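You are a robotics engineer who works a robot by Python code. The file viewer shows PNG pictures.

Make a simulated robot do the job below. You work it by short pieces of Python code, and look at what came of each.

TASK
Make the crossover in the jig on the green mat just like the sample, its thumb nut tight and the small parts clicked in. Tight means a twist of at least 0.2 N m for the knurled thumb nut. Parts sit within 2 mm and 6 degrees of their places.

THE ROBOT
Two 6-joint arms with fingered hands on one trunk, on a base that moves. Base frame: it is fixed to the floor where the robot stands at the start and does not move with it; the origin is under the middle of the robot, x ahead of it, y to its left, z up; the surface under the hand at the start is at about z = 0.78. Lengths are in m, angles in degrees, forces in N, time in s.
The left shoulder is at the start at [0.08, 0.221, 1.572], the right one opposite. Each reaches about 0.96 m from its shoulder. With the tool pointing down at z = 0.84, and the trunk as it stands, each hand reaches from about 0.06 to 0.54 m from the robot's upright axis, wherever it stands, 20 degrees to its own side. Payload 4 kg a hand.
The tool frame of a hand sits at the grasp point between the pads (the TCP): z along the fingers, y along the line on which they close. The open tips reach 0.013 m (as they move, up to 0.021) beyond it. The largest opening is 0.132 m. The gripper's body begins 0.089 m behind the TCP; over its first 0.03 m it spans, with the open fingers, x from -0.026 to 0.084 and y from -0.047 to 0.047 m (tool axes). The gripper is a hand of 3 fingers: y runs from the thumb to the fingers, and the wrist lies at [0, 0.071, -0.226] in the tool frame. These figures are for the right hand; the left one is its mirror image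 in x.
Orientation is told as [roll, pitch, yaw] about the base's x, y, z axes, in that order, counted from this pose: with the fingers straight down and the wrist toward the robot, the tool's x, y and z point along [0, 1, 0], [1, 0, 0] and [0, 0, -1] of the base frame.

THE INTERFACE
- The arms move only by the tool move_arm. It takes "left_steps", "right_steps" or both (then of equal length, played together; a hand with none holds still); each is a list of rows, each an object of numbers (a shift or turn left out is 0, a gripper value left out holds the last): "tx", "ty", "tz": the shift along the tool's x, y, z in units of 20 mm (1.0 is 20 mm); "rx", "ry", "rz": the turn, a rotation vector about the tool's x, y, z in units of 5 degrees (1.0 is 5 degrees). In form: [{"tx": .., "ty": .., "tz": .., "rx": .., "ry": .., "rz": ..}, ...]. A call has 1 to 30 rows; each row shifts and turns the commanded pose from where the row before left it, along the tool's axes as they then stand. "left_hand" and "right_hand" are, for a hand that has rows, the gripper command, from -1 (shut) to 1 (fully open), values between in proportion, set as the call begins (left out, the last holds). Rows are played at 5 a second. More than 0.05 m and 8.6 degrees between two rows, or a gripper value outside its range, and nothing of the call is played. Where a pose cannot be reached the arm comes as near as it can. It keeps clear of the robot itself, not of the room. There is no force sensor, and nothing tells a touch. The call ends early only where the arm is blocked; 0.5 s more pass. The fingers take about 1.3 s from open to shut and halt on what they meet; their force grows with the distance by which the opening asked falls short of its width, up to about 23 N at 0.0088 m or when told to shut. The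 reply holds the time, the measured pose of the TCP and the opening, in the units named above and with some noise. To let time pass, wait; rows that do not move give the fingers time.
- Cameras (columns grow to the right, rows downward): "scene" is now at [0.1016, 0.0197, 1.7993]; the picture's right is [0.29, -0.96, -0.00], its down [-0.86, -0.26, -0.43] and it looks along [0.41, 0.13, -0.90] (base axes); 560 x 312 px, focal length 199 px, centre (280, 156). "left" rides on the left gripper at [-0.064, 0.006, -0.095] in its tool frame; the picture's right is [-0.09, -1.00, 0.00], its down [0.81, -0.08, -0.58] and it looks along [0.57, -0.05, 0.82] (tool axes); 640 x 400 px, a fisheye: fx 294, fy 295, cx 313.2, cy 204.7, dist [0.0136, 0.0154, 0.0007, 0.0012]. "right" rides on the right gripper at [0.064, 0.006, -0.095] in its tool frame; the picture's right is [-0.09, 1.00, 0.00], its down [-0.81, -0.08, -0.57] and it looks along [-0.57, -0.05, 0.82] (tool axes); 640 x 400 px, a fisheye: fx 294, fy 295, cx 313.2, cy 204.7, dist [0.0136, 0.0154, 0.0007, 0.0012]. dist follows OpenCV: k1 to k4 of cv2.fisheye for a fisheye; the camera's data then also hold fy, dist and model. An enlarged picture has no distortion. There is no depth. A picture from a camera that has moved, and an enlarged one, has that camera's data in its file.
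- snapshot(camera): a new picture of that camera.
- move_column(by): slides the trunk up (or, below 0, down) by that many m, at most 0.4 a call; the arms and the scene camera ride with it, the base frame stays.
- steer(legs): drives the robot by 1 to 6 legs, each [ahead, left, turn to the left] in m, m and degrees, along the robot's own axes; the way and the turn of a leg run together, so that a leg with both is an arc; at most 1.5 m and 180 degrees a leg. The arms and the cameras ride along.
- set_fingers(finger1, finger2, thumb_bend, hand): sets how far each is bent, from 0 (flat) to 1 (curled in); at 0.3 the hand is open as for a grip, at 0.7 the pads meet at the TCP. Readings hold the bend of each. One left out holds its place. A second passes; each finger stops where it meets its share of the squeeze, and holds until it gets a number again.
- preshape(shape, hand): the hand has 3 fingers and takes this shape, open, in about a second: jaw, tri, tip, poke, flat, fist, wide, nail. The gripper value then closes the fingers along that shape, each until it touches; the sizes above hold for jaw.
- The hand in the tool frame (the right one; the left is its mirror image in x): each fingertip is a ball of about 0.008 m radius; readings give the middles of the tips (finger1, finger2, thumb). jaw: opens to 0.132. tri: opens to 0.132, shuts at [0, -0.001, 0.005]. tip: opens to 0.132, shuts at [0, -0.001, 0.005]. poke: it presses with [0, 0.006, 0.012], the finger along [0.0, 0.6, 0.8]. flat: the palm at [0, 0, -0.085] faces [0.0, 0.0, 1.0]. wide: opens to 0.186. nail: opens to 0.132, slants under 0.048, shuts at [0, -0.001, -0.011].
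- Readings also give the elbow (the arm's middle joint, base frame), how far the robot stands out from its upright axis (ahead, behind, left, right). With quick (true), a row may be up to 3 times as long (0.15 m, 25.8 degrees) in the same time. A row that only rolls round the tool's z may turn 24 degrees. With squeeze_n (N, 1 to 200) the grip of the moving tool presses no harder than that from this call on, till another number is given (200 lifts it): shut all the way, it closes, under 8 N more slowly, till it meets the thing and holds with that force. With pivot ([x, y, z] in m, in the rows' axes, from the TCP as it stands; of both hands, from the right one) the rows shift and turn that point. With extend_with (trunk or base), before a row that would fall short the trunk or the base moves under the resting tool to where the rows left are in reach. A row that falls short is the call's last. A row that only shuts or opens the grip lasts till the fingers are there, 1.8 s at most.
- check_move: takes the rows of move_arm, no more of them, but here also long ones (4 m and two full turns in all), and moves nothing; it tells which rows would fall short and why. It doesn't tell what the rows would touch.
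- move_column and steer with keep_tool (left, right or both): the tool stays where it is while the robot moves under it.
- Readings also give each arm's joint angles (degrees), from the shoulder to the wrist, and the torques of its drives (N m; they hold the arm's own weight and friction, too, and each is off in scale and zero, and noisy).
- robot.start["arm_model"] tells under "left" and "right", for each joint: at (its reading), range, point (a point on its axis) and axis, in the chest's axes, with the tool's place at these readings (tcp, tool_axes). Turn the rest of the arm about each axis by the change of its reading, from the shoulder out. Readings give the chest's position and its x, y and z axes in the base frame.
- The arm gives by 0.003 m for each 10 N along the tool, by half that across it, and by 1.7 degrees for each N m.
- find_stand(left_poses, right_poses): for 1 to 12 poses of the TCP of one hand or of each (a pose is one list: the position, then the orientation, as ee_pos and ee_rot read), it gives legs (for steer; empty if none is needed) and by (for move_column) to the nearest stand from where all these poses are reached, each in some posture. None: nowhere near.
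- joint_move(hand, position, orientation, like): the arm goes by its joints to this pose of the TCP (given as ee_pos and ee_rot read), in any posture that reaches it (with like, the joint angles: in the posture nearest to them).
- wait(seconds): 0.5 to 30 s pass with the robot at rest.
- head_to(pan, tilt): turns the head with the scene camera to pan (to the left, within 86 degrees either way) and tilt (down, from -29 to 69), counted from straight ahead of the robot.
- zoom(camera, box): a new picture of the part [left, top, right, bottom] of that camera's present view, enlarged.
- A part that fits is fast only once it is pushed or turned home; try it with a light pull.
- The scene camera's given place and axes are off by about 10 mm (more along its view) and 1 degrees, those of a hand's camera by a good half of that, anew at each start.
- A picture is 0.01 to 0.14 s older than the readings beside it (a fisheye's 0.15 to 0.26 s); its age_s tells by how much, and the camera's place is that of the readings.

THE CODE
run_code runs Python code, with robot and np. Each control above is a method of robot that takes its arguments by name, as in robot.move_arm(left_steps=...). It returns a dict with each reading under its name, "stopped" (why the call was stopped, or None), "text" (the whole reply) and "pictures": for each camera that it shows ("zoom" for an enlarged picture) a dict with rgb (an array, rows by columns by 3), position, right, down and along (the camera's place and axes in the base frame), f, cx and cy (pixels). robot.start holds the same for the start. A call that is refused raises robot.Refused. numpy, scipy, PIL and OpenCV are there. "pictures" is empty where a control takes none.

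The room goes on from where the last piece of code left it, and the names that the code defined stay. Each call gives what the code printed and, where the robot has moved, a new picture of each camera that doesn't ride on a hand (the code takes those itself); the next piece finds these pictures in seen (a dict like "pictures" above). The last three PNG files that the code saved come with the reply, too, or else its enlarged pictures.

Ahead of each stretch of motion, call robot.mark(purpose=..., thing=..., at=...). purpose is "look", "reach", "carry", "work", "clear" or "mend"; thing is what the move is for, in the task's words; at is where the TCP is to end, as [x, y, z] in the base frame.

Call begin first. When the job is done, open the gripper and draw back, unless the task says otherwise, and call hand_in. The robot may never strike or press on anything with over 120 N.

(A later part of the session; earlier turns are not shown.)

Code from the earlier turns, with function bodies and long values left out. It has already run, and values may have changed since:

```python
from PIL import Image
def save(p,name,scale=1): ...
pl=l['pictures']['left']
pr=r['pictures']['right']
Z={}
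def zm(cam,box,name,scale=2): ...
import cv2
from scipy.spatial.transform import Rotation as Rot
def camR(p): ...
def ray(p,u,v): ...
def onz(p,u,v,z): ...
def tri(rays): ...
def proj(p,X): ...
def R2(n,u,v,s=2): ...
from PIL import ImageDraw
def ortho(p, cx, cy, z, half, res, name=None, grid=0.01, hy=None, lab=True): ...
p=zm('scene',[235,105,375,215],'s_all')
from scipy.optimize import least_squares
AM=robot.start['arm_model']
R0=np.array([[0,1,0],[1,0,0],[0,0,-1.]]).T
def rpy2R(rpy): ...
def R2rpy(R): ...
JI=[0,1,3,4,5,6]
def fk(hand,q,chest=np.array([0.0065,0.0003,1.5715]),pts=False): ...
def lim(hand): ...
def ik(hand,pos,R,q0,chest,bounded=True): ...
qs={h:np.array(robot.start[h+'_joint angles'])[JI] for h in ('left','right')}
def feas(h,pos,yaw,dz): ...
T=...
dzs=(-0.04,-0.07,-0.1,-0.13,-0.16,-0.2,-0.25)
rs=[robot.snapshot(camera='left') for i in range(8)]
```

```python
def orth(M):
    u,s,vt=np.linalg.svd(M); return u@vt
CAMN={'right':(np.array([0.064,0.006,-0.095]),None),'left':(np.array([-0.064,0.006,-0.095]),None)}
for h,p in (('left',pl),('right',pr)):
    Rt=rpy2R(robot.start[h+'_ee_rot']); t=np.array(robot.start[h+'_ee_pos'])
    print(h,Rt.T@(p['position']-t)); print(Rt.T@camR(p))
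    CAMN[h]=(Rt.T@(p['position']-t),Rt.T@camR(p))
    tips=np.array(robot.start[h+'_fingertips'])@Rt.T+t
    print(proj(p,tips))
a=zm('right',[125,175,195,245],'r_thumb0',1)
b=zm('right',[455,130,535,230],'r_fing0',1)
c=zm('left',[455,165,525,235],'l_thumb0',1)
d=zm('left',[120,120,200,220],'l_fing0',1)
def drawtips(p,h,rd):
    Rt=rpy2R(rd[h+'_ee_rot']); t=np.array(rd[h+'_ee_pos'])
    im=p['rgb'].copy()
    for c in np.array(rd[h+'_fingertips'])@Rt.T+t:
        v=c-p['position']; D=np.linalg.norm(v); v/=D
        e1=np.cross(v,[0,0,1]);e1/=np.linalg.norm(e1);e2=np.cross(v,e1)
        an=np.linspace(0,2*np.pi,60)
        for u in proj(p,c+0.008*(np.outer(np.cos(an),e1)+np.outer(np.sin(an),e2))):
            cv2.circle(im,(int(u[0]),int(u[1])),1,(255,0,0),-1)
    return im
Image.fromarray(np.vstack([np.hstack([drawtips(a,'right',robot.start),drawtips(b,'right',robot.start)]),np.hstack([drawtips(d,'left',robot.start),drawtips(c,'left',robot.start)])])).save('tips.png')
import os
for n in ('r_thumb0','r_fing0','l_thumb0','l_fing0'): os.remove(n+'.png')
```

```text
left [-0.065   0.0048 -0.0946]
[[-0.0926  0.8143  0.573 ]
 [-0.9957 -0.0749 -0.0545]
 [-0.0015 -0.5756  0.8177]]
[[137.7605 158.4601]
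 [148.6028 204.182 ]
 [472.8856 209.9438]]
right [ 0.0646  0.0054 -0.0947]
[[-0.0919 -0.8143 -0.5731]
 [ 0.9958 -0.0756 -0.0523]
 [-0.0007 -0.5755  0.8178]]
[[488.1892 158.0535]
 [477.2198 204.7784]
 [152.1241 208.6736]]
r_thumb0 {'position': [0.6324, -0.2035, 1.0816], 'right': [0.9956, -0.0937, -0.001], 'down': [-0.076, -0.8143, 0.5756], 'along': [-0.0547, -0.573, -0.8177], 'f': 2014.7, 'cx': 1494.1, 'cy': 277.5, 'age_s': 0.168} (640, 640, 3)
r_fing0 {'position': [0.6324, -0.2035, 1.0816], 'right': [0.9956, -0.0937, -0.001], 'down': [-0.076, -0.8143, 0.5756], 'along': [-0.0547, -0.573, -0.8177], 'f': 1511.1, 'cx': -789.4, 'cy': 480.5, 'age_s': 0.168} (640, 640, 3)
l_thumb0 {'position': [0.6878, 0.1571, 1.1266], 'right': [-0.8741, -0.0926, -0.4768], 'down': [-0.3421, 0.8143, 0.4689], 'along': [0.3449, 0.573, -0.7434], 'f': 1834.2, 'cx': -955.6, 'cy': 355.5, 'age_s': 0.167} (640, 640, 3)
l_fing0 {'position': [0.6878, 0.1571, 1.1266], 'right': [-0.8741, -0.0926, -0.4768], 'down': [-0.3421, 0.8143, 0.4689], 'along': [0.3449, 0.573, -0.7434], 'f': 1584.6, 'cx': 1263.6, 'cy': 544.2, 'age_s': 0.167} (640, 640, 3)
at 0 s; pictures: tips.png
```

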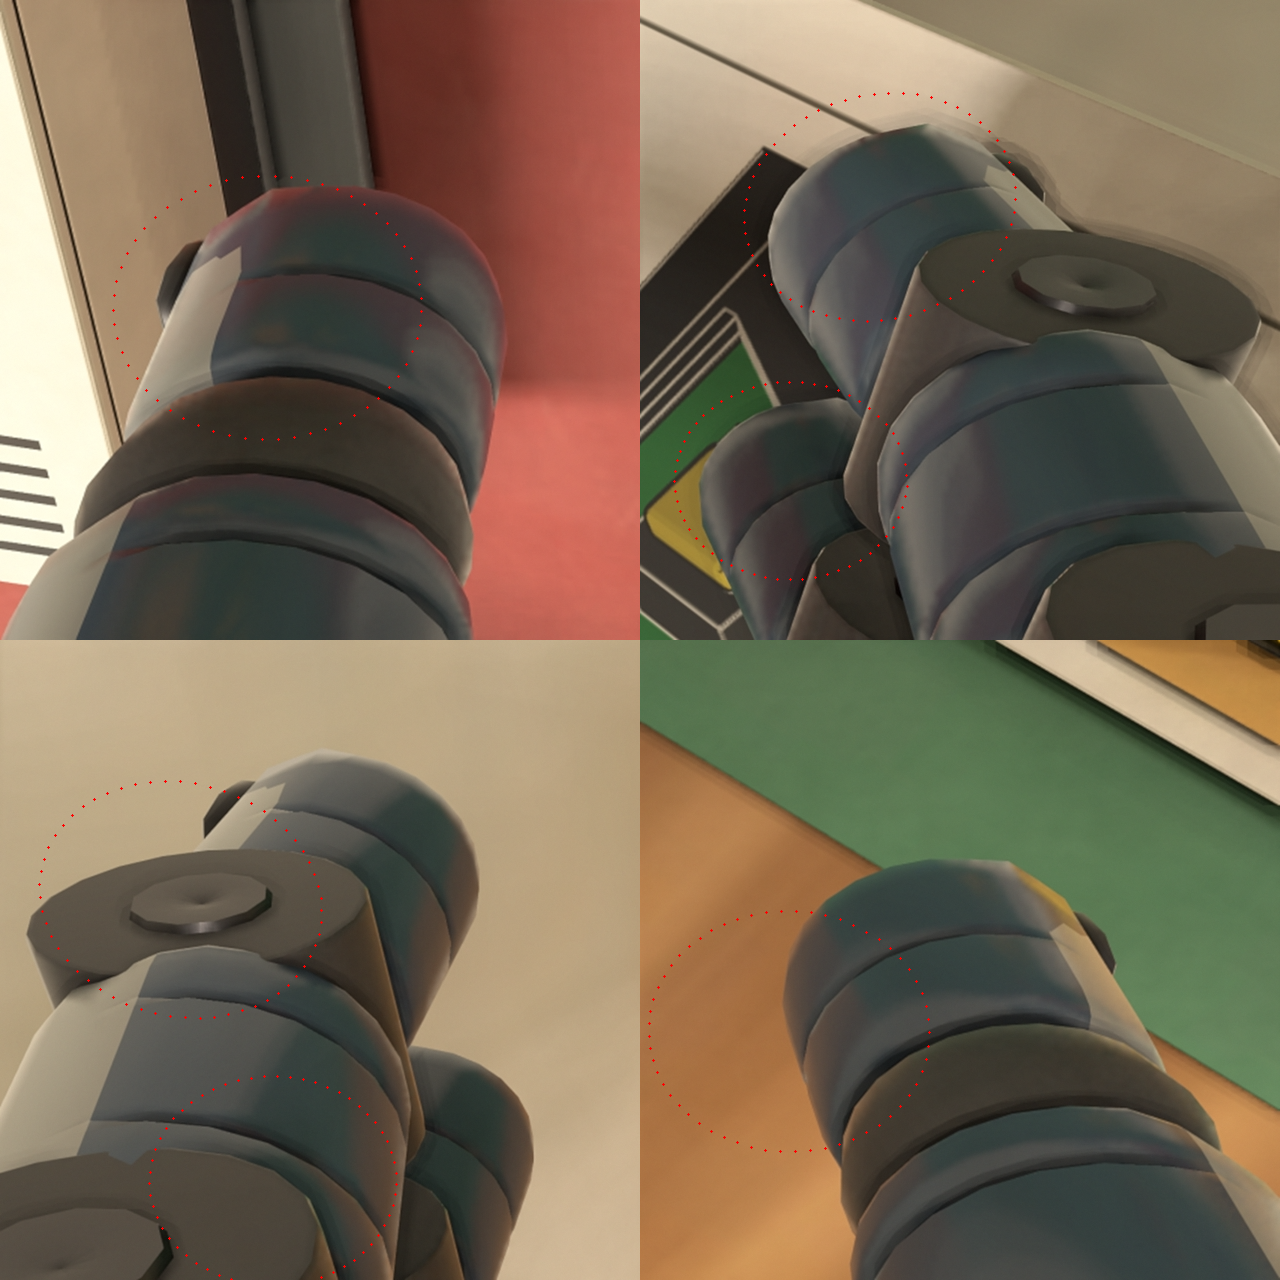

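```python
CMD={h:[np.array(robot.start[h+'_ee_pos'],float),rpy2R(robot.start[h+'_ee_rot'])] for h in ('left','right')}
CMD['right'][1]=rpy2R([0,0,0]); CMD['left'][1]=rpy2R([0,-28.7,0])
LAST={'r':robot.start}
def gv(w): return float(np.clip(2*w/0.132-1,-1,1))
def rows_from(poses,p,R):
    rows=[]
    for (pn,Rn) in poses:
        t=R.T@(pn-p)/0.02; r=np.degrees(Rot.from_matrix(R.T@Rn).as_rotvec())/5
        rows.append(dict(tx=float(t[0]),ty=float(t[1]),tz=float(t[2]),rx=float(r[0]),ry=float(r[1]),rz=float(r[2])))
        p,R=pn,Rn
    return rows
def path(h,wps,v=0.03,w=7.5,nmin=2,ease=True):
    # wps: list of (pos, rpy or yaw); smooth blended path
    P=[CMD[h][0]]; E=[R2rpy(CMD[h][1])]
    for pos,a in wps:
        e=np.array([0,0,a],float) if np.isscalar(a) else np.array(a,float)
        P.append(np.array(pos,float)); E.append(e)
    E[0][2]+=360*np.round((YAW[h]-E[0][2])/360)
    X=np.hstack([np.array(P),np.array(E)])
    def cost(X): 
        d=np.diff(X,axis=0); return np.maximum(np.linalg.norm(d[:,:3],axis=1)/v,np.linalg.norm(d[:,3:],axis=1)/w)+1e-9
    for it in range(3):   # round the corners
        if len(X)>2:
            Y=[X[0]]
            for i in range(len(X)-1):
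                if i>0: Y.append(0.75*X[i]+0.25*X[i+1])
                if i<len(X)-2: Y.append(0.25*X[i]+0.75*X[i+1])
            Y.append(X[-1]); X=np.array(Y)
    s=np.r_[0,np.cumsum(cost(X))]
    n=max(nmin,int(np.ceil(s[-1]+(1.0 if ease else -1e-6))))
    wt=np.ones(n)
    if ease and n>=3: wt[0]=wt[-1]=0.5
    u=np.cumsum(wt)/wt.sum()*s[-1]
    Q=np.stack([np.interp(u,s,X[:,k]) for k in range(6)],1)
    return [(q[:3],rpy2R(q[3:])) for q in Q],Q[-1,5]
YAW={'left':0.,'right':0.}
def show(r,h):
    print(h,'t',r['time'],'stop',r['stopped'],'pos',r[h+'_ee_pos'],'rot',r[h+'_ee_rot'],'open',r[h+'_opening'],'err mm',np.round((np.array(r[h+'_ee_pos'])-CMD[h][0])*1000,1),'chest',r['chest position'][2])
    print('   q',r[h+'_joint angles'],'tau',r[h+'_joint torques'],'tips',r[h+'_fingertips'])
def go(h,wps,grip=None,v=0.03,w=7.5,nmin=2,ease=True,check=False,hold=0,**kw):
    poses,yw=path(h,wps,v,w,nmin,ease)
    poses=poses+[poses[-1]]*hold
    rows=rows_from(poses,*CMD[h])
    if check:
        r=robot.check_move(**{h+'_steps':rows}); print(len(rows),r['text']); return r
    a={h+'_steps':rows}
    if grip is not None: a[h+'_hand']=grip
    r=robot.move_arm(**a,**kw)
    CMD[h]=[poses[-1][0].copy(),poses[-1][1].copy()]; YAW[h]=yw
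    LAST['r']=r; show(r,h)
    if r['stopped']: print(r['text'])
    return r
V={}
def snap(h,name,show_=True):
    p=robot.snapshot(camera=h)['pictures'][h]; p['rd']={k:v for k,v in LAST['r'].items() if k!='pictures'}; p['cmd']=[CMD[h][0].copy(),CMD[h][1].copy()]; p['hand']=h
    V[name]=p
    if show_: save(p,name+'.png',1.6)
    return p
pr['rd']=robot.start; pr['hand']='right'; V['r0']=pr; pl['rd']=robot.start; pl['hand']='left'; V['l0']=pl
go('right',[((0.58,-0.13,0.96),-35)],check=True)
robot.mark(purpose='reach',thing='yellow capacitor',at=[0.584,-0.058,0.80])
r=go('right',[((0.58,-0.13,0.96),-35)],grip=gv(0.05))
print(r['text']); print(r['pictures'].keys())
p=snap('right','r1')
Rt=rpy2R(r['right_ee_rot']); print(Rt.T@(p['position']-r['right_ee_pos']), CMD['right'][1].T@(p['position']-CMD['right'][0]))
```

```text
6 right hand would fall short: row 1, 2, 3, 4, 5, 6 (row 1: joint 5 at its end (1 is at the shoulder); short by 0.007 m and 2.0 degrees; another posture of the arm reaches the last pose; with extend_with the robot looks for a place from which the rows are in reach)
right fingertips at the last pose, as now bent (base frame): [[0.645, -0.161, 0.957], [0.631, -0.18, 0.957], [0.516, -0.085, 0.958]]
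right t 1.1 stop None pos [0.6231, -0.2522, 0.9822] rot [0.0, 0.2, -3.5] open 0.0686 err mm [  43.1 -122.2   22.2] chest 1.5715
   q [3.4, 44.3, 0.0, 31.7, 0.0, -116.1, 0.1] tau [0.71, 18.89, -0.61, 8.74, 0.1, -0.64, -0.21] tips [[0.0119, 0.0423, 0.0049], [-0.0119, 0.0421, 0.0046], [0.0001, -0.0436, 0.0043]]
time: 1.1
left_ee_pos: [0.7289, 0.2219, 1.0412]
left_ee_rot: [0.0, -28.5, 0.0]
left_opening: 0.1321
left_shape: jaw
left_bend: [0.3, 0.3, 0.3]
left_fingertips: [[-0.0116, 0.074, 0.0057], [0.0112, 0.0733, 0.0047], [0.0001, -0.0749, 0.0037]]
left_joint angles: [0.0, 36.7, 0.0, 56.6, 0.0, -104.6, 0.0]
left_joint torques: [0.27, 19.22, 0.22, 5.86, 0.26, -0.05, -0.18]
left_elbow: [0.3346, 0.2247, 1.2942]
right_ee_pos: [0.6231, -0.2522, 0.9822]
right_ee_rot: [0.0, 0.2, -3.5]
right_opening: 0.0686
right_shape: jaw
right_bend: [0.49, 0.49, 0.5]
right_fingertips: [[0.0119, 0.0423, 0.0049], [-0.0119, 0.0421, 0.0046], [0.0001, -0.0436, 0.0043]]
right_joint angles: [3.4, 44.3, 0.0, 31.7, 0.0, -116.1, 0.1]
right_joint torques: [0.71, 18.89, -0.61, 8.74, 0.1, -0.64, -0.21]
right_elbow: [0.3689, -0.2386, 1.3311]
right hand out of reach, approached as far as the arm can: row 2 (row 2: joint 5 at its end (1 is at the shoulder); short by 0.03 m and 7.0 degrees)
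right joints allow a turn about the tool's z of: [170.0, -170.0]
trunk travel left (down, up): [-0.824, 0.016]
robot x, y, heading: [-0.0013, 0.0035, -0.2]
stands out: [0.807, 0.29, 0.292, 0.3]
chest position: [0.0065, 0.0002, 1.5715]
chest axes: [[1.0, 0.0, -0.0038], [0.0, 1.0, 0.0002], [0.0038, -0.0002, 1.0]]
head pan, tilt: [17.0, 64.5]
dict_keys([])
[ 0.063   0.0064 -0.0943] [-0.0181  0.0782 -0.1165]
at 2 s; pictures: scene, r1.png
```

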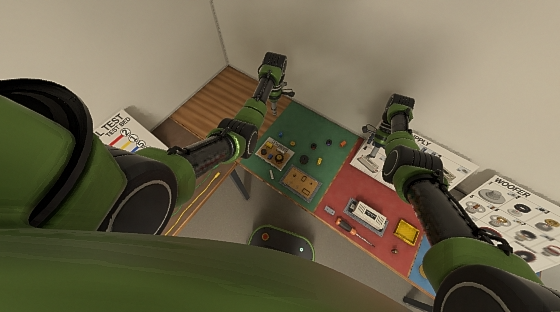

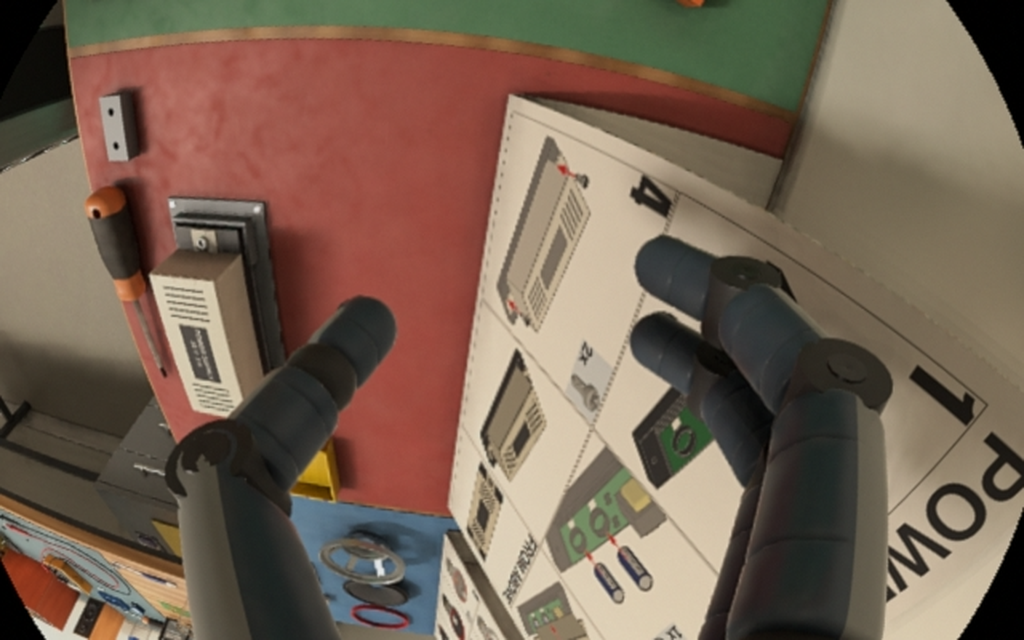

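```python
r0=robot.check_move(right_steps=[dict(tx=0.0)]); print(r0['text'])
def resync(h,r=None):
    r=r or LAST['r']; CMD[h]=[np.array(r[h+'_ee_pos'],float),rpy2R(r[h+'_ee_rot'])]; YAW[h]=r[h+'_ee_rot'][2]
resync('right')
print(np.array(LAST['r']['right_fingertips'])@CMD['right'][1].T+CMD['right'][0])
def jpath(h,wps,dz=0,**kw):
    poses,_=path(h,wps,**kw); r=LAST['r']
    q=np.array(r[h+'_joint angles'])[JI]; ch=np.array(r['chest position'])+[0,0,dz-0.005]; lo,hi=lim(h)
    for p,R in poses:
        q,e=ik(h,p+[0,0,dz],R,q,ch,bounded=False)
        print(np.round(p,3),np.round(R2rpy(R)),np.round(q),round(e,1),'margin',round(min((q-lo).min(),(hi-q).min())))
jpath('right',[((0.615,-0.20,0.94),(0,-4,-20)),((0.59,-0.13,0.90),-45)])
go('right',[((0.615,-0.20,0.94),(0,-4,-20)),((0.59,-0.13,0.90),-45)],check=True);
```

```text
every row is in reach
right fingertips at the last pose, as now bent (base frame): [[0.658, -0.242, 0.979], [0.657, -0.266, 0.979], [0.586, -0.25, 0.981]]
[[ 0.666  -0.2429  0.9772]
 [ 0.6644 -0.2666  0.9775]
 [ 0.5796 -0.2494  0.9781]]
[ 0.621 -0.241  0.974] [ 0. -1. -7.] [   3.   44.   31.    3. -114.    4.] 0.0 margin 1
[ 0.618 -0.22   0.956] [ -0.  -2. -14.] [   1.   42.   33.    8. -111.   13.] 0.0 margin 4
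[ 0.613 -0.199  0.941] [  0.  -3. -21.] [  -0.   40.   33.   13. -108.   21.] 0.0 margin 7
[ 0.607 -0.179  0.928] [  0.  -3. -28.] [  -1.   39.   32.   18. -104.   28.] 0.0 margin 11
[ 0.6   -0.159  0.917] [  0.  -2. -35.] [  -3.   39.   30.   22. -101.   35.] 0.0 margin 14
[ 0.593 -0.14   0.906] [  0.  -1. -42.] [ -4.  38.  29.  27. -97.  41.] 0.0 margin 18
[ 0.59 -0.13  0.9 ] [  0.   0. -45.] [ -4.  38.  29.  29. -95.  44.] 0.0 margin 20
7 every row is in reach
right fingertips at the last pose, as now bent (base frame): [[0.622, -0.147, 0.897], [0.605, -0.164, 0.897], [0.563, -0.104, 0.898]]
at 2 s; pictures: scene
```

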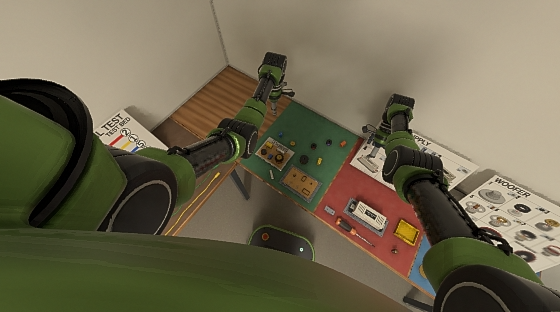

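```python
r=go('right',[((0.615,-0.20,0.94),(0,-4,-20)),((0.59,-0.13,0.90),-45)])
p=snap('right','r2')
Rt=rpy2R(r['right_ee_rot']); print(Rt.T@(p['position']-r['right_ee_pos']), CMD['right'][1].T@(p['position']-CMD['right'][0]))
print(Rt.T@camR(p))
```

```text
right t 3.6 stop None pos [0.5912, -0.1293, 0.8996] rot [0.0, 0.2, -45.0] open 0.0495 err mm [ 1.2  0.7 -0.4] chest 1.5715
   q [-4.2, 37.9, 0.0, 28.6, 29.3, -94.5, 44.1] tau [0.66, 17.64, -0.31, 7.81, 0.48, -0.56, -0.19] tips [[0.0119, 0.0328, 0.005], [-0.0119, 0.033, 0.0049], [0.0007, -0.0341, 0.0055]]
[ 0.0627  0.0036 -0.094 ] [ 0.0641  0.0042 -0.0936]
[[-0.0924 -0.8135 -0.5742]
 [ 0.9957 -0.0758 -0.0528]
 [-0.0006 -0.5766  0.817 ]]
at 4 s; pictures: scene, r2.png
```

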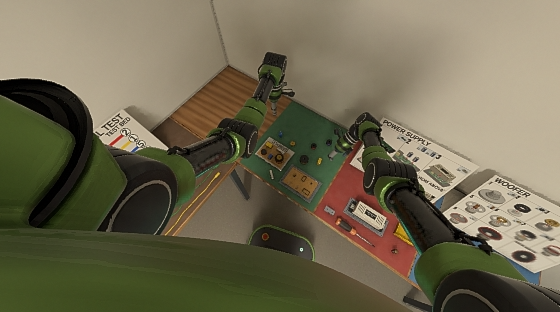

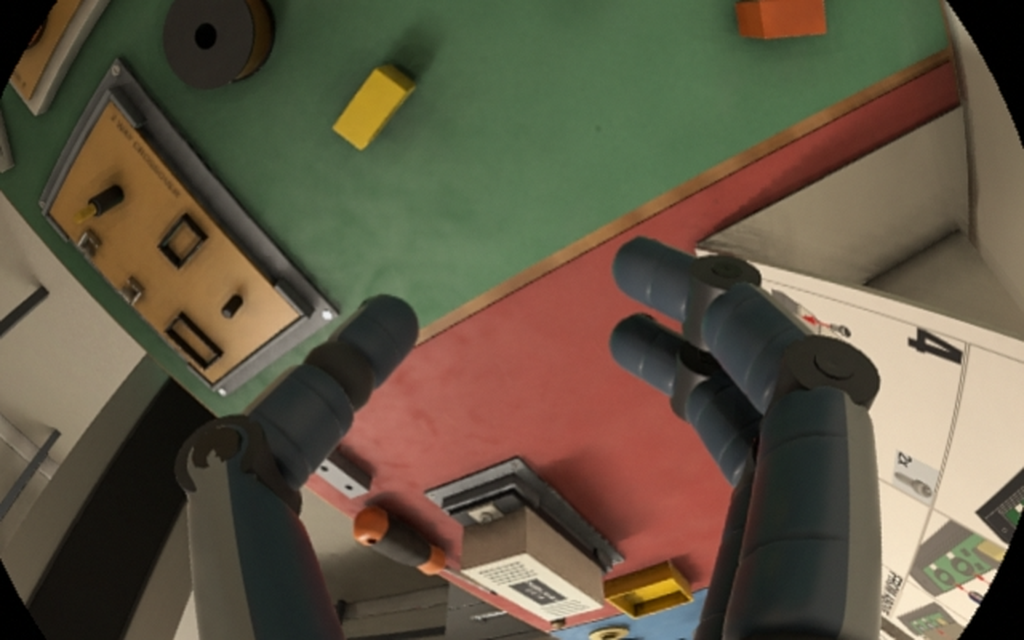

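```python
def tiles(name,boxes):
    p=V[name]; p.setdefault('tiles',[])
    for b in boxes:
        b=[int(round(max(0,b[0]))),int(round(max(0,b[1]))),int(round(min(640,b[2]))),int(round(min(400,b[3])))]
        if b[2]-b[0]<12 or b[3]-b[1]<12: continue
        try:
            z=robot.zoom(camera=p['hand'],box=b)['pictures']['zoom']; z['box']=b; p['tiles'].append(z)
        except robot.Refused as e: print('ref',b,e)
def gridboxes(x0,y0,x1,y1,s=100):
    nx=int(np.ceil((x1-x0)/s)); ny=int(np.ceil((y1-y0)/s))
    xs=np.linspace(x0,x1,nx+1); ys=np.linspace(y0,y1,ny+1)
    return [[xs[i]-4,ys[j]-4,xs[i+1]+4,ys[j+1]+4] for i in range(nx) for j in range(ny)]
def pose(name):
    p=V[name]
    return p.get('cal') or (np.array(p['position'],float),camR(p))
def sample(name,C):
    # C: Nx3 points in camera axes -> colours from the sharpest tile
    p=V[name]; N=len(C); out=np.zeros((N,3),np.uint8); best=np.zeros(N)
    W=1000; pad=(-N)%W
    def rm(img,u,v):
        u=np.r_[u,np.zeros(pad)].astype(np.float32).reshape(-1,W); v=np.r_[v,np.zeros(pad)].astype(np.float32).reshape(-1,W)
        return cv2.remap(img,u,v,cv2.INTER_CUBIC).reshape(-1,3)[:N]
    r=np.hypot(C[:,0],C[:,1])+1e-12; th=np.arctan2(r,C[:,2]); k=p['dist']
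    td=th*(1+k[0]*th**2+k[1]*th**4+k[2]*th**6+k[3]*th**8)
    out=rm(p['rgb'],p['f']*td*C[:,0]/r+p['cx']-0.5,p['fy']*td*C[:,1]/r+p['cy']-0.5)
    for z in p.get('tiles',[]):
        zz=np.maximum(C[:,2],1e-6)
        u=z['f']*C[:,0]/zz+z['cx']-0.5; v=z['f']*C[:,1]/zz+z['cy']-0.5
        H_,W_=z['rgb'].shape[:2]
        m=(u>1)&(v>1)&(u<W_-2)&(v<H_-2)&(z['f']>best)&(C[:,2]>0)
        if m.any():
            c=rm(z['rgb'],np.where(m,u,0),np.where(m,v,0)); out[m]=c[m]; best[m]=z['f']
    return out
def orthov(name,cx,cy,z,half,res,hy=None,ang=0):
    hy=hy or half; o,R=pose(name)
    H=int(round(2*half/res));W=int(round(2*hy/res))
    a=np.radians(ang); ex=np.array([np.cos(a),np.sin(a),0]); ey=np.array([-np.sin(a),np.cos(a),0])
    A,B=np.meshgrid(half-(np.arange(H)+.5)*res,hy-(np.arange(W)+.5)*res,indexing='ij')
    X=np.array([cx,cy,z])+A.reshape(-1,1)*ex+B.reshape(-1,1)*ey
    im=sample(name,(X-o)@R).reshape(H,W,3)
    def back(u,v):
        Xw=np.array([cx,cy,z])+(half-v*res)*ex+(hy-u*res)*ey
        d=R.T@(Xw-o); return d/np.linalg.norm(d)
    def fwd(Xw):
        Xw=np.atleast_2d(Xw); P=o+(Xw-o)*((z-o[2])/(Xw[:,2:3]-o[2]))-np.array([cx,cy,z])
        return np.stack([(hy-P@ey)/res,(half-P@ex)/res],1)
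    return im,back,fwd
import time
t0=time.time()
tiles('r2',gridboxes(10,0,310,270,90)+gridboxes(330,20,620,170,100)+[[205,175,275,245],[370,140,450,240]])
print(time.time()-t0,len(V['r2']['tiles']))
im,_,_=orthov('r2',0.50,0.0,0.795,0.15,0.00025,0.14)
Image.fromarray(im).save('o.png')
```

```text
32.72639179229736 20
at 4 s; pictures: o.png
```

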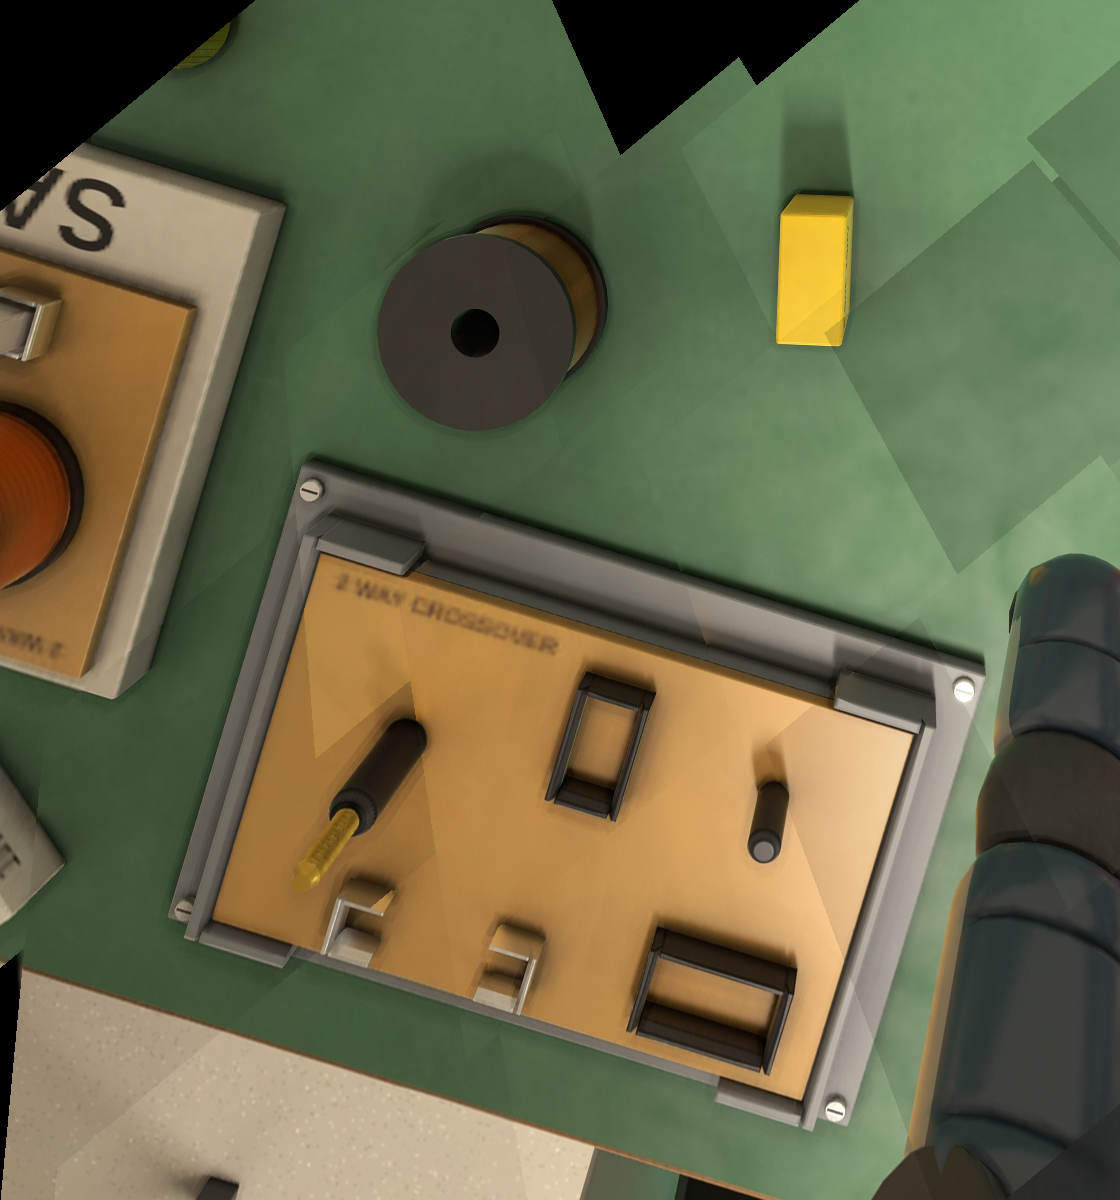

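```python
def ok(h,wps,**kw):
    poses,_=path(h,wps,**{k:v for k,v in kw.items() if k in('v','w','nmin','ease')})
    t=robot.check_move(**{h+'_steps':rows_from(poses,*CMD[h])})['text']
    if 'every row is in reach' not in t: print(t); return False
    return True
def mv(h,wps,**kw):
    if not ok(h,wps,**kw): raise RuntimeError('not in reach')
    return go(h,wps,**kw)
r=mv('right',[((0.583,-0.062,0.895),-92)])
p=snap('right','r3')
def camdiff(name):
    p=V[name]; h=p['hand']; r=p['rd']; Rt=rpy2R(r[h+'_ee_rot'])
    print('cam in read',Rt.T@(p['position']-r[h+'_ee_pos']),'in cmd',p['cmd'][1].T@(p['position']-p['cmd'][0]))
camdiff('r3')
tiles('r3',gridboxes(130,40,400,320,95))
im,_,_=orthov('r3',0.50,0.0,0.795,0.15,0.00025,0.14)
Image.fromarray(im).save('o.png')
```

```text
right t 6.4 stop None pos [0.5817, -0.0624, 0.8956] rot [0.2, -0.1, -92.0] open 0.0495 err mm [-1.3 -0.4  0.6] chest 1.5718
   q [-10.1, 22.5, 0.0, 54.2, 41.3, -71.9, 90.1] tau [0.7, 13.68, -0.49, 9.08, 0.62, -0.21, -0.22] tips [[0.0119, 0.0328, 0.005], [-0.0119, 0.033, 0.0049], [0.0007, -0.0341, 0.0055]]
cam in read [ 0.0641  0.0054 -0.0956] in cmd [ 0.0624  0.0057 -0.0964]
at 6 s; pictures: scene, r3.png, o.png
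```

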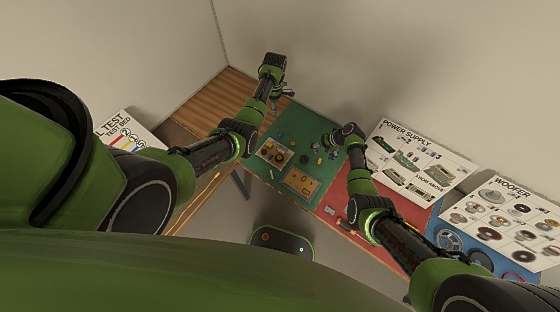

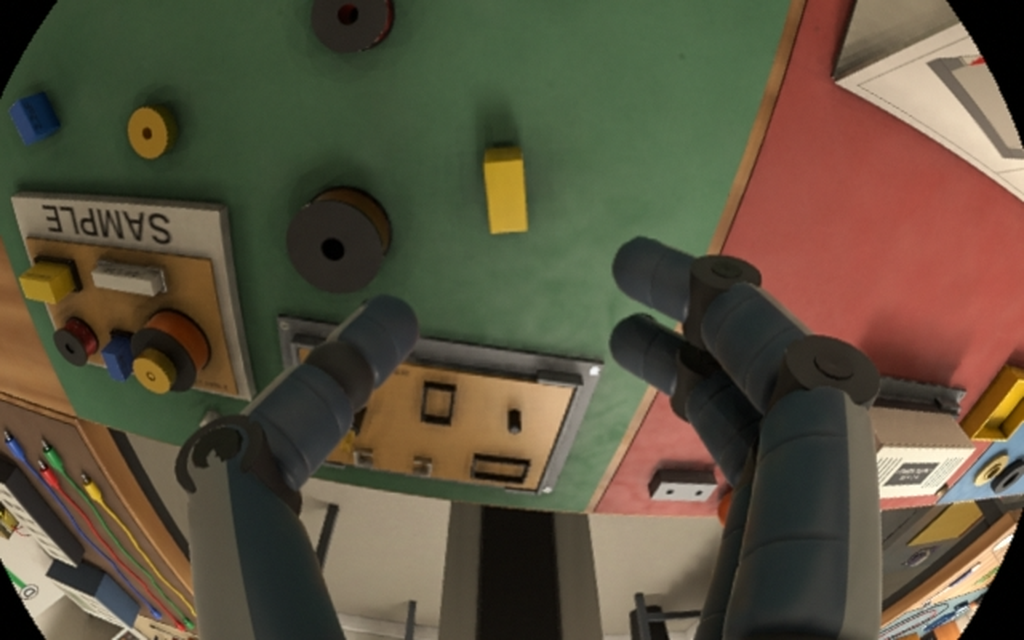

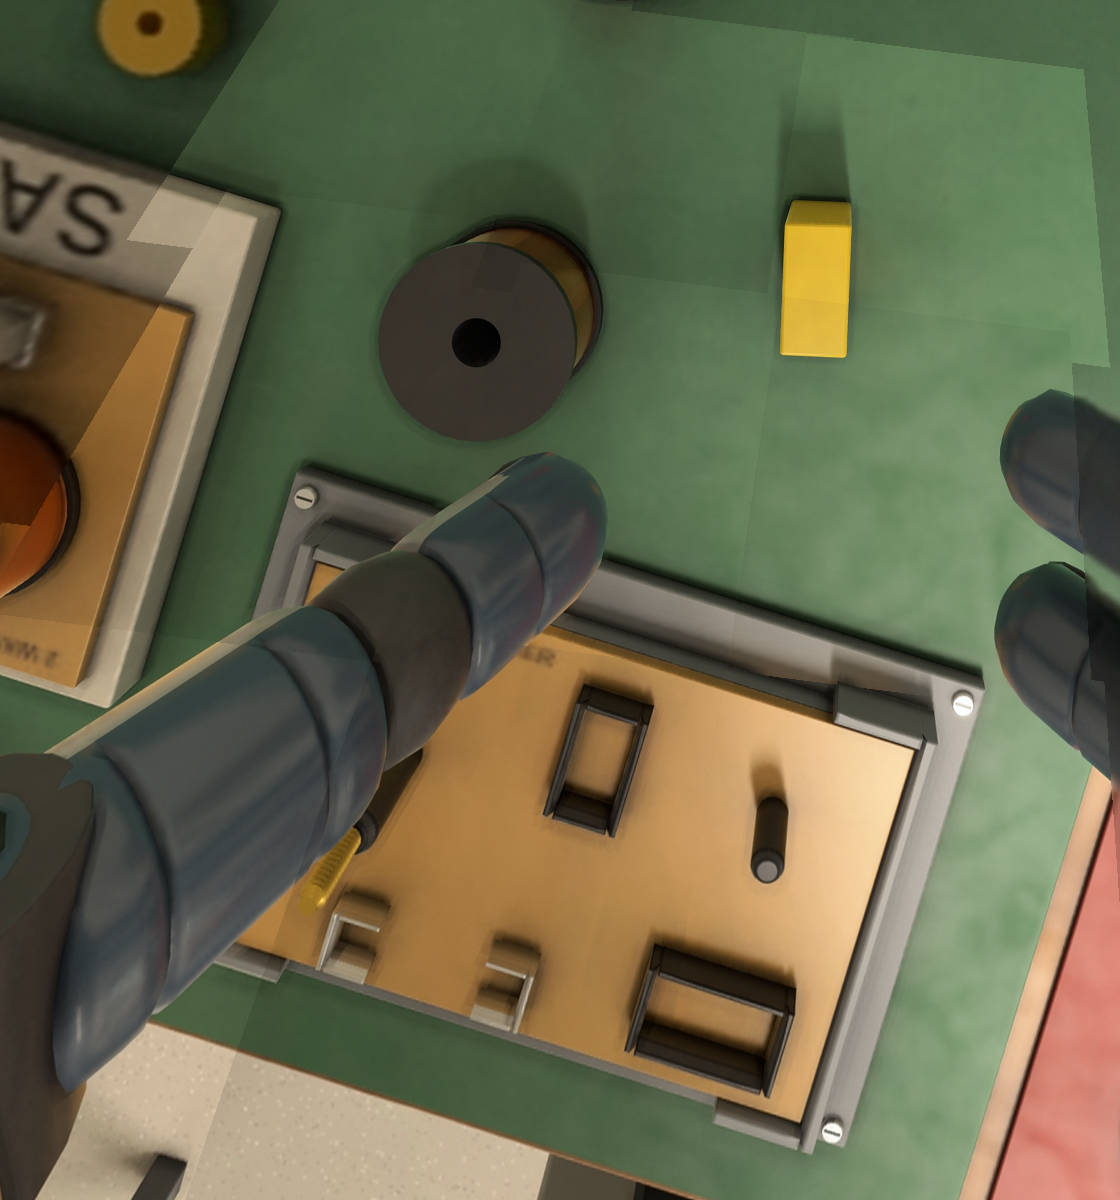

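```python
tiles('r3',gridboxes(5,45,135,260,75)+[[185,0,255,45],[375,140,445,240]])
def column(by,**kw):
    z0=LAST['r']['chest position'][2]
    r=robot.move_column(by=by,**kw); LAST['r']=r
    for h in CMD:
        if kw.get('keep_tool') not in (h,'both'): CMD[h][0]=CMD[h][0]+[0,0,by]
        show(r,h)
    print(r['chest position'],r['chest axes'],r['robot x, y, heading'])
    return r
r=column(-0.05)
p=snap('right','r4'); camdiff('r4')
tiles('r4',gridboxes(110,50,400,340,95)+gridboxes(5,45,115,280,80))
im,_,_=orthov('r4',0.50,0.0,0.795,0.15,0.00025,0.14)
Image.fromarray(im).save('o.png')
```

```text
left t 7.6 stop None pos [0.7278, 0.2208, 0.9914] rot [0.0, -28.5, 0.0] open 0.1321 err mm [-1.2 -1.3  0.1] chest 1.5228
   q [0.0, 36.8, 0.0, 56.1, 0.0, -104.2, 0.0] tau [0.02, 19.93, -0.06, 5.47, 0.31, 0.08, -0.15] tips [[-0.0116, 0.074, 0.0057], [0.0112, 0.0733, 0.0047], [0.0001, -0.0749, 0.0037]]
right t 7.6 stop None pos [0.5812, -0.0615, 0.8481] rot [0.1, -0.1, -92.0] open 0.0495 err mm [-1.8  0.5  3.1] chest 1.5228
   q [-10.1, 22.7, 0.0, 53.7, 41.3, -71.8, 90.0] tau [0.26, 14.82, -0.7, 9.26, 0.69, 0.03, -0.17] tips [[0.0119, 0.0328, 0.005], [-0.0119, 0.033, 0.0049], [0.0007, -0.0341, 0.0055]]
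[0.0048, 0.0, 1.5228] [[1.0, 0.0, -0.0029], [0.0, 1.0, -0.0002], [0.0029, 0.0002, 1.0]] [-0.0013, 0.0035, -0.2]
cam in read [ 0.0625  0.006  -0.0933] in cmd [ 0.0605  0.0054 -0.0965]
at 8 s; pictures: scene, r4.png, o.png
```

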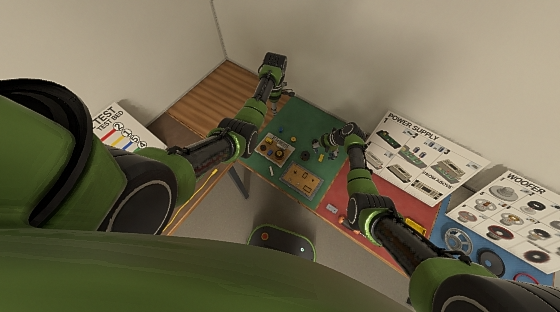

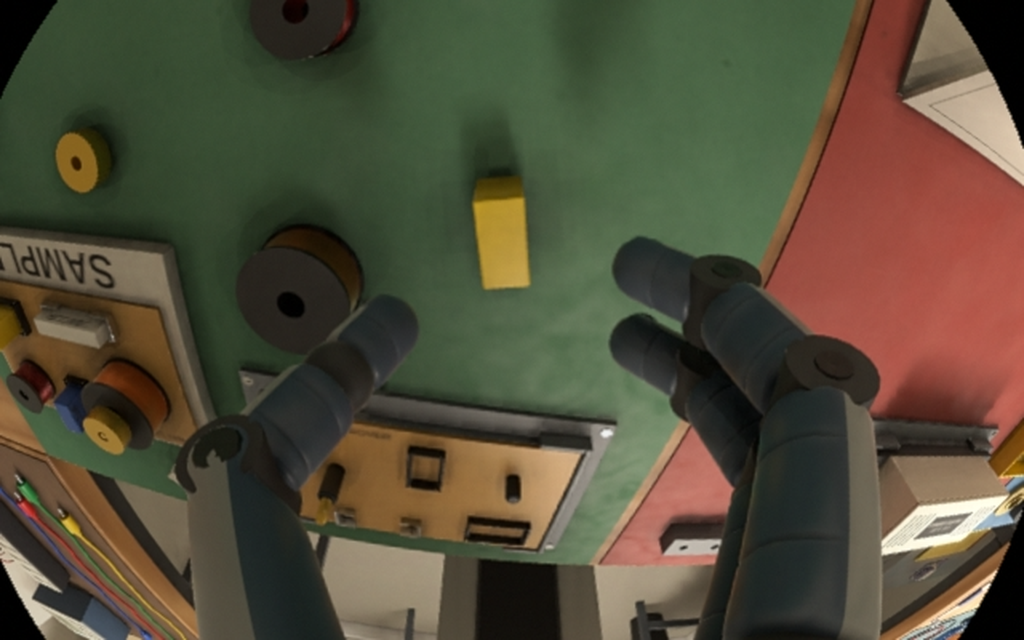

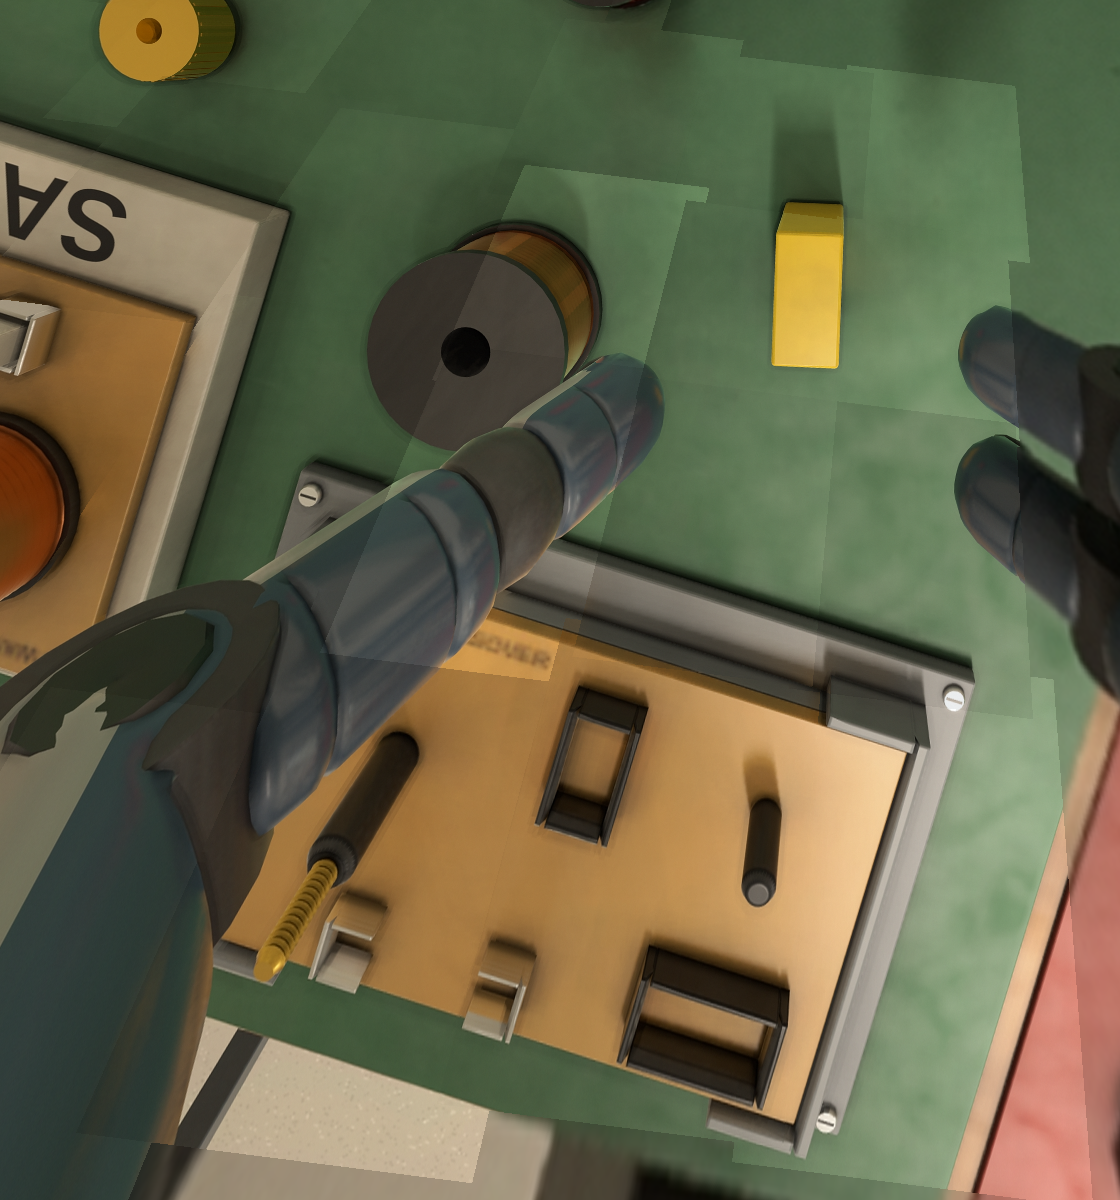

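```python
OBS={}
def addo(view,pts,cx=0.5,cy=0.0,z=0.795,half=0.15,res=0.00025,hy=0.14,ang=0):
    o,R=pose(view); a=np.radians(ang); ex=np.array([np.cos(a),np.sin(a),0]); ey=np.array([-np.sin(a),np.cos(a),0])
    for k,(u,v) in pts.items():
        Xw=np.array([cx,cy,z])+(half-v*res)*ex+(hy-u*res)*ey
        d=R.T@(Xw-o); OBS.setdefault(view,{})[k]=d/np.linalg.norm(d)
addo('r2',dict(scrA=(311,490),scrB=(964,689),scrC=(835,1111),scrD=(184,909),big=(475,332),peg=(764,851),stud=(303,882),y1=(781,214),y2=(848,215),y3=(842,345),y4=(777,343),sbc=(195,309)))
addo('r3',dict(scrA=(306,497),scrB=(963,704),scrC=(832,1132),big=(476,342),peg=(767,870),y1=(784,224),y2=(851,226),y3=(847,357),y4=(781,355),nut=(150,23),sbc=(192,314)))
addo('r4',dict(scrA=(310,495),scrB=(954,698),scrC=(826,1120),big=(465,351),peg=(758,893),stud=(265,973),y1=(776,234),y2=(843,236),y3=(839,367),y4=(772,365),nut=(149,30),sbc=(195,318)))
def lookimg(name,d,half_deg,n=400,up=None):
    d=d/np.linalg.norm(d); e1=np.cross([0,1,0],d); e1/=np.linalg.norm(e1); e2=np.cross(d,e1)
    s=np.tan(np.radians(half_deg))/(n/2)
    U,W=np.meshgrid((np.arange(n)+.5-n/2)*s,(np.arange(n)+.5-n/2)*s)
    im=sample(name,d+U.reshape(-1,1)*e1+W.reshape(-1,1)*e2).reshape(n,n,3)
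    def back(u,v):
        x=d+(u-n/2)*s*e1+(v-n/2)*s*e2; return x/np.linalg.norm(x)
    def fwd(C):
        C=np.atleast_2d(C); k=C@d; return np.stack([C@e1/k/s+n/2,C@e2/k/s+n/2],1)
    return im,back,fwd,s
RCN={'right':orth(np.array([[-0.0922,-0.8141,-0.5733],[0.9957,-0.0755,-0.0530],[-0.0005,-0.5757,0.8177]])),}
RCN['left']=orth(np.diag([-1,1,1])@RCN['right']@np.diag([-1,1,1]))
RCN['left']=orth(np.array([[-0.0922,0.8141,0.5733],[-0.9957,-0.0755,-0.0530],[0.0005,-0.5757,0.8177]]))
TCN={'right':np.array([0.064,0.006,-0.095]),'left':np.array([-0.064,0.006,-0.095])}
V['r0']['tiles']=[Z['r_thumb0'],Z['r_fing0']]; V['l0']['tiles']=[Z['l_thumb0'],Z['l_fing0'],Z['l_sample'],Z['l_parts']]
ims=[];TB={}
for name in ('r0','r3'):
    row=[]
    for i,tp in enumerate(V[name]['rd']['right_fingertips']):
        c=RCN['right'].T@(np.array(tp)-TCN['right'])
        im,back,fwd,s=lookimg(name,c,8,420); TB[name,i]=back
        im=im.copy(); im=np.clip((im/255.)**0.7*255,0,255).astype(np.uint8)
        rad=0.008/np.linalg.norm(c)/s; print(name,i,round(rad,1))
        cv2.circle(im,(210,210),int(rad),(255,0,0),1); row.append(im)
    ims.append(np.hstack(row))
Image.fromarray(np.vstack(ims)).save('tips.png')
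```

```text
r0 0 91.0
r0 1 83.2
r0 2 83.4
r3 0 103.1
r3 1 93.1
r3 2 95.4
at 8 s; pictures: tips.png
```

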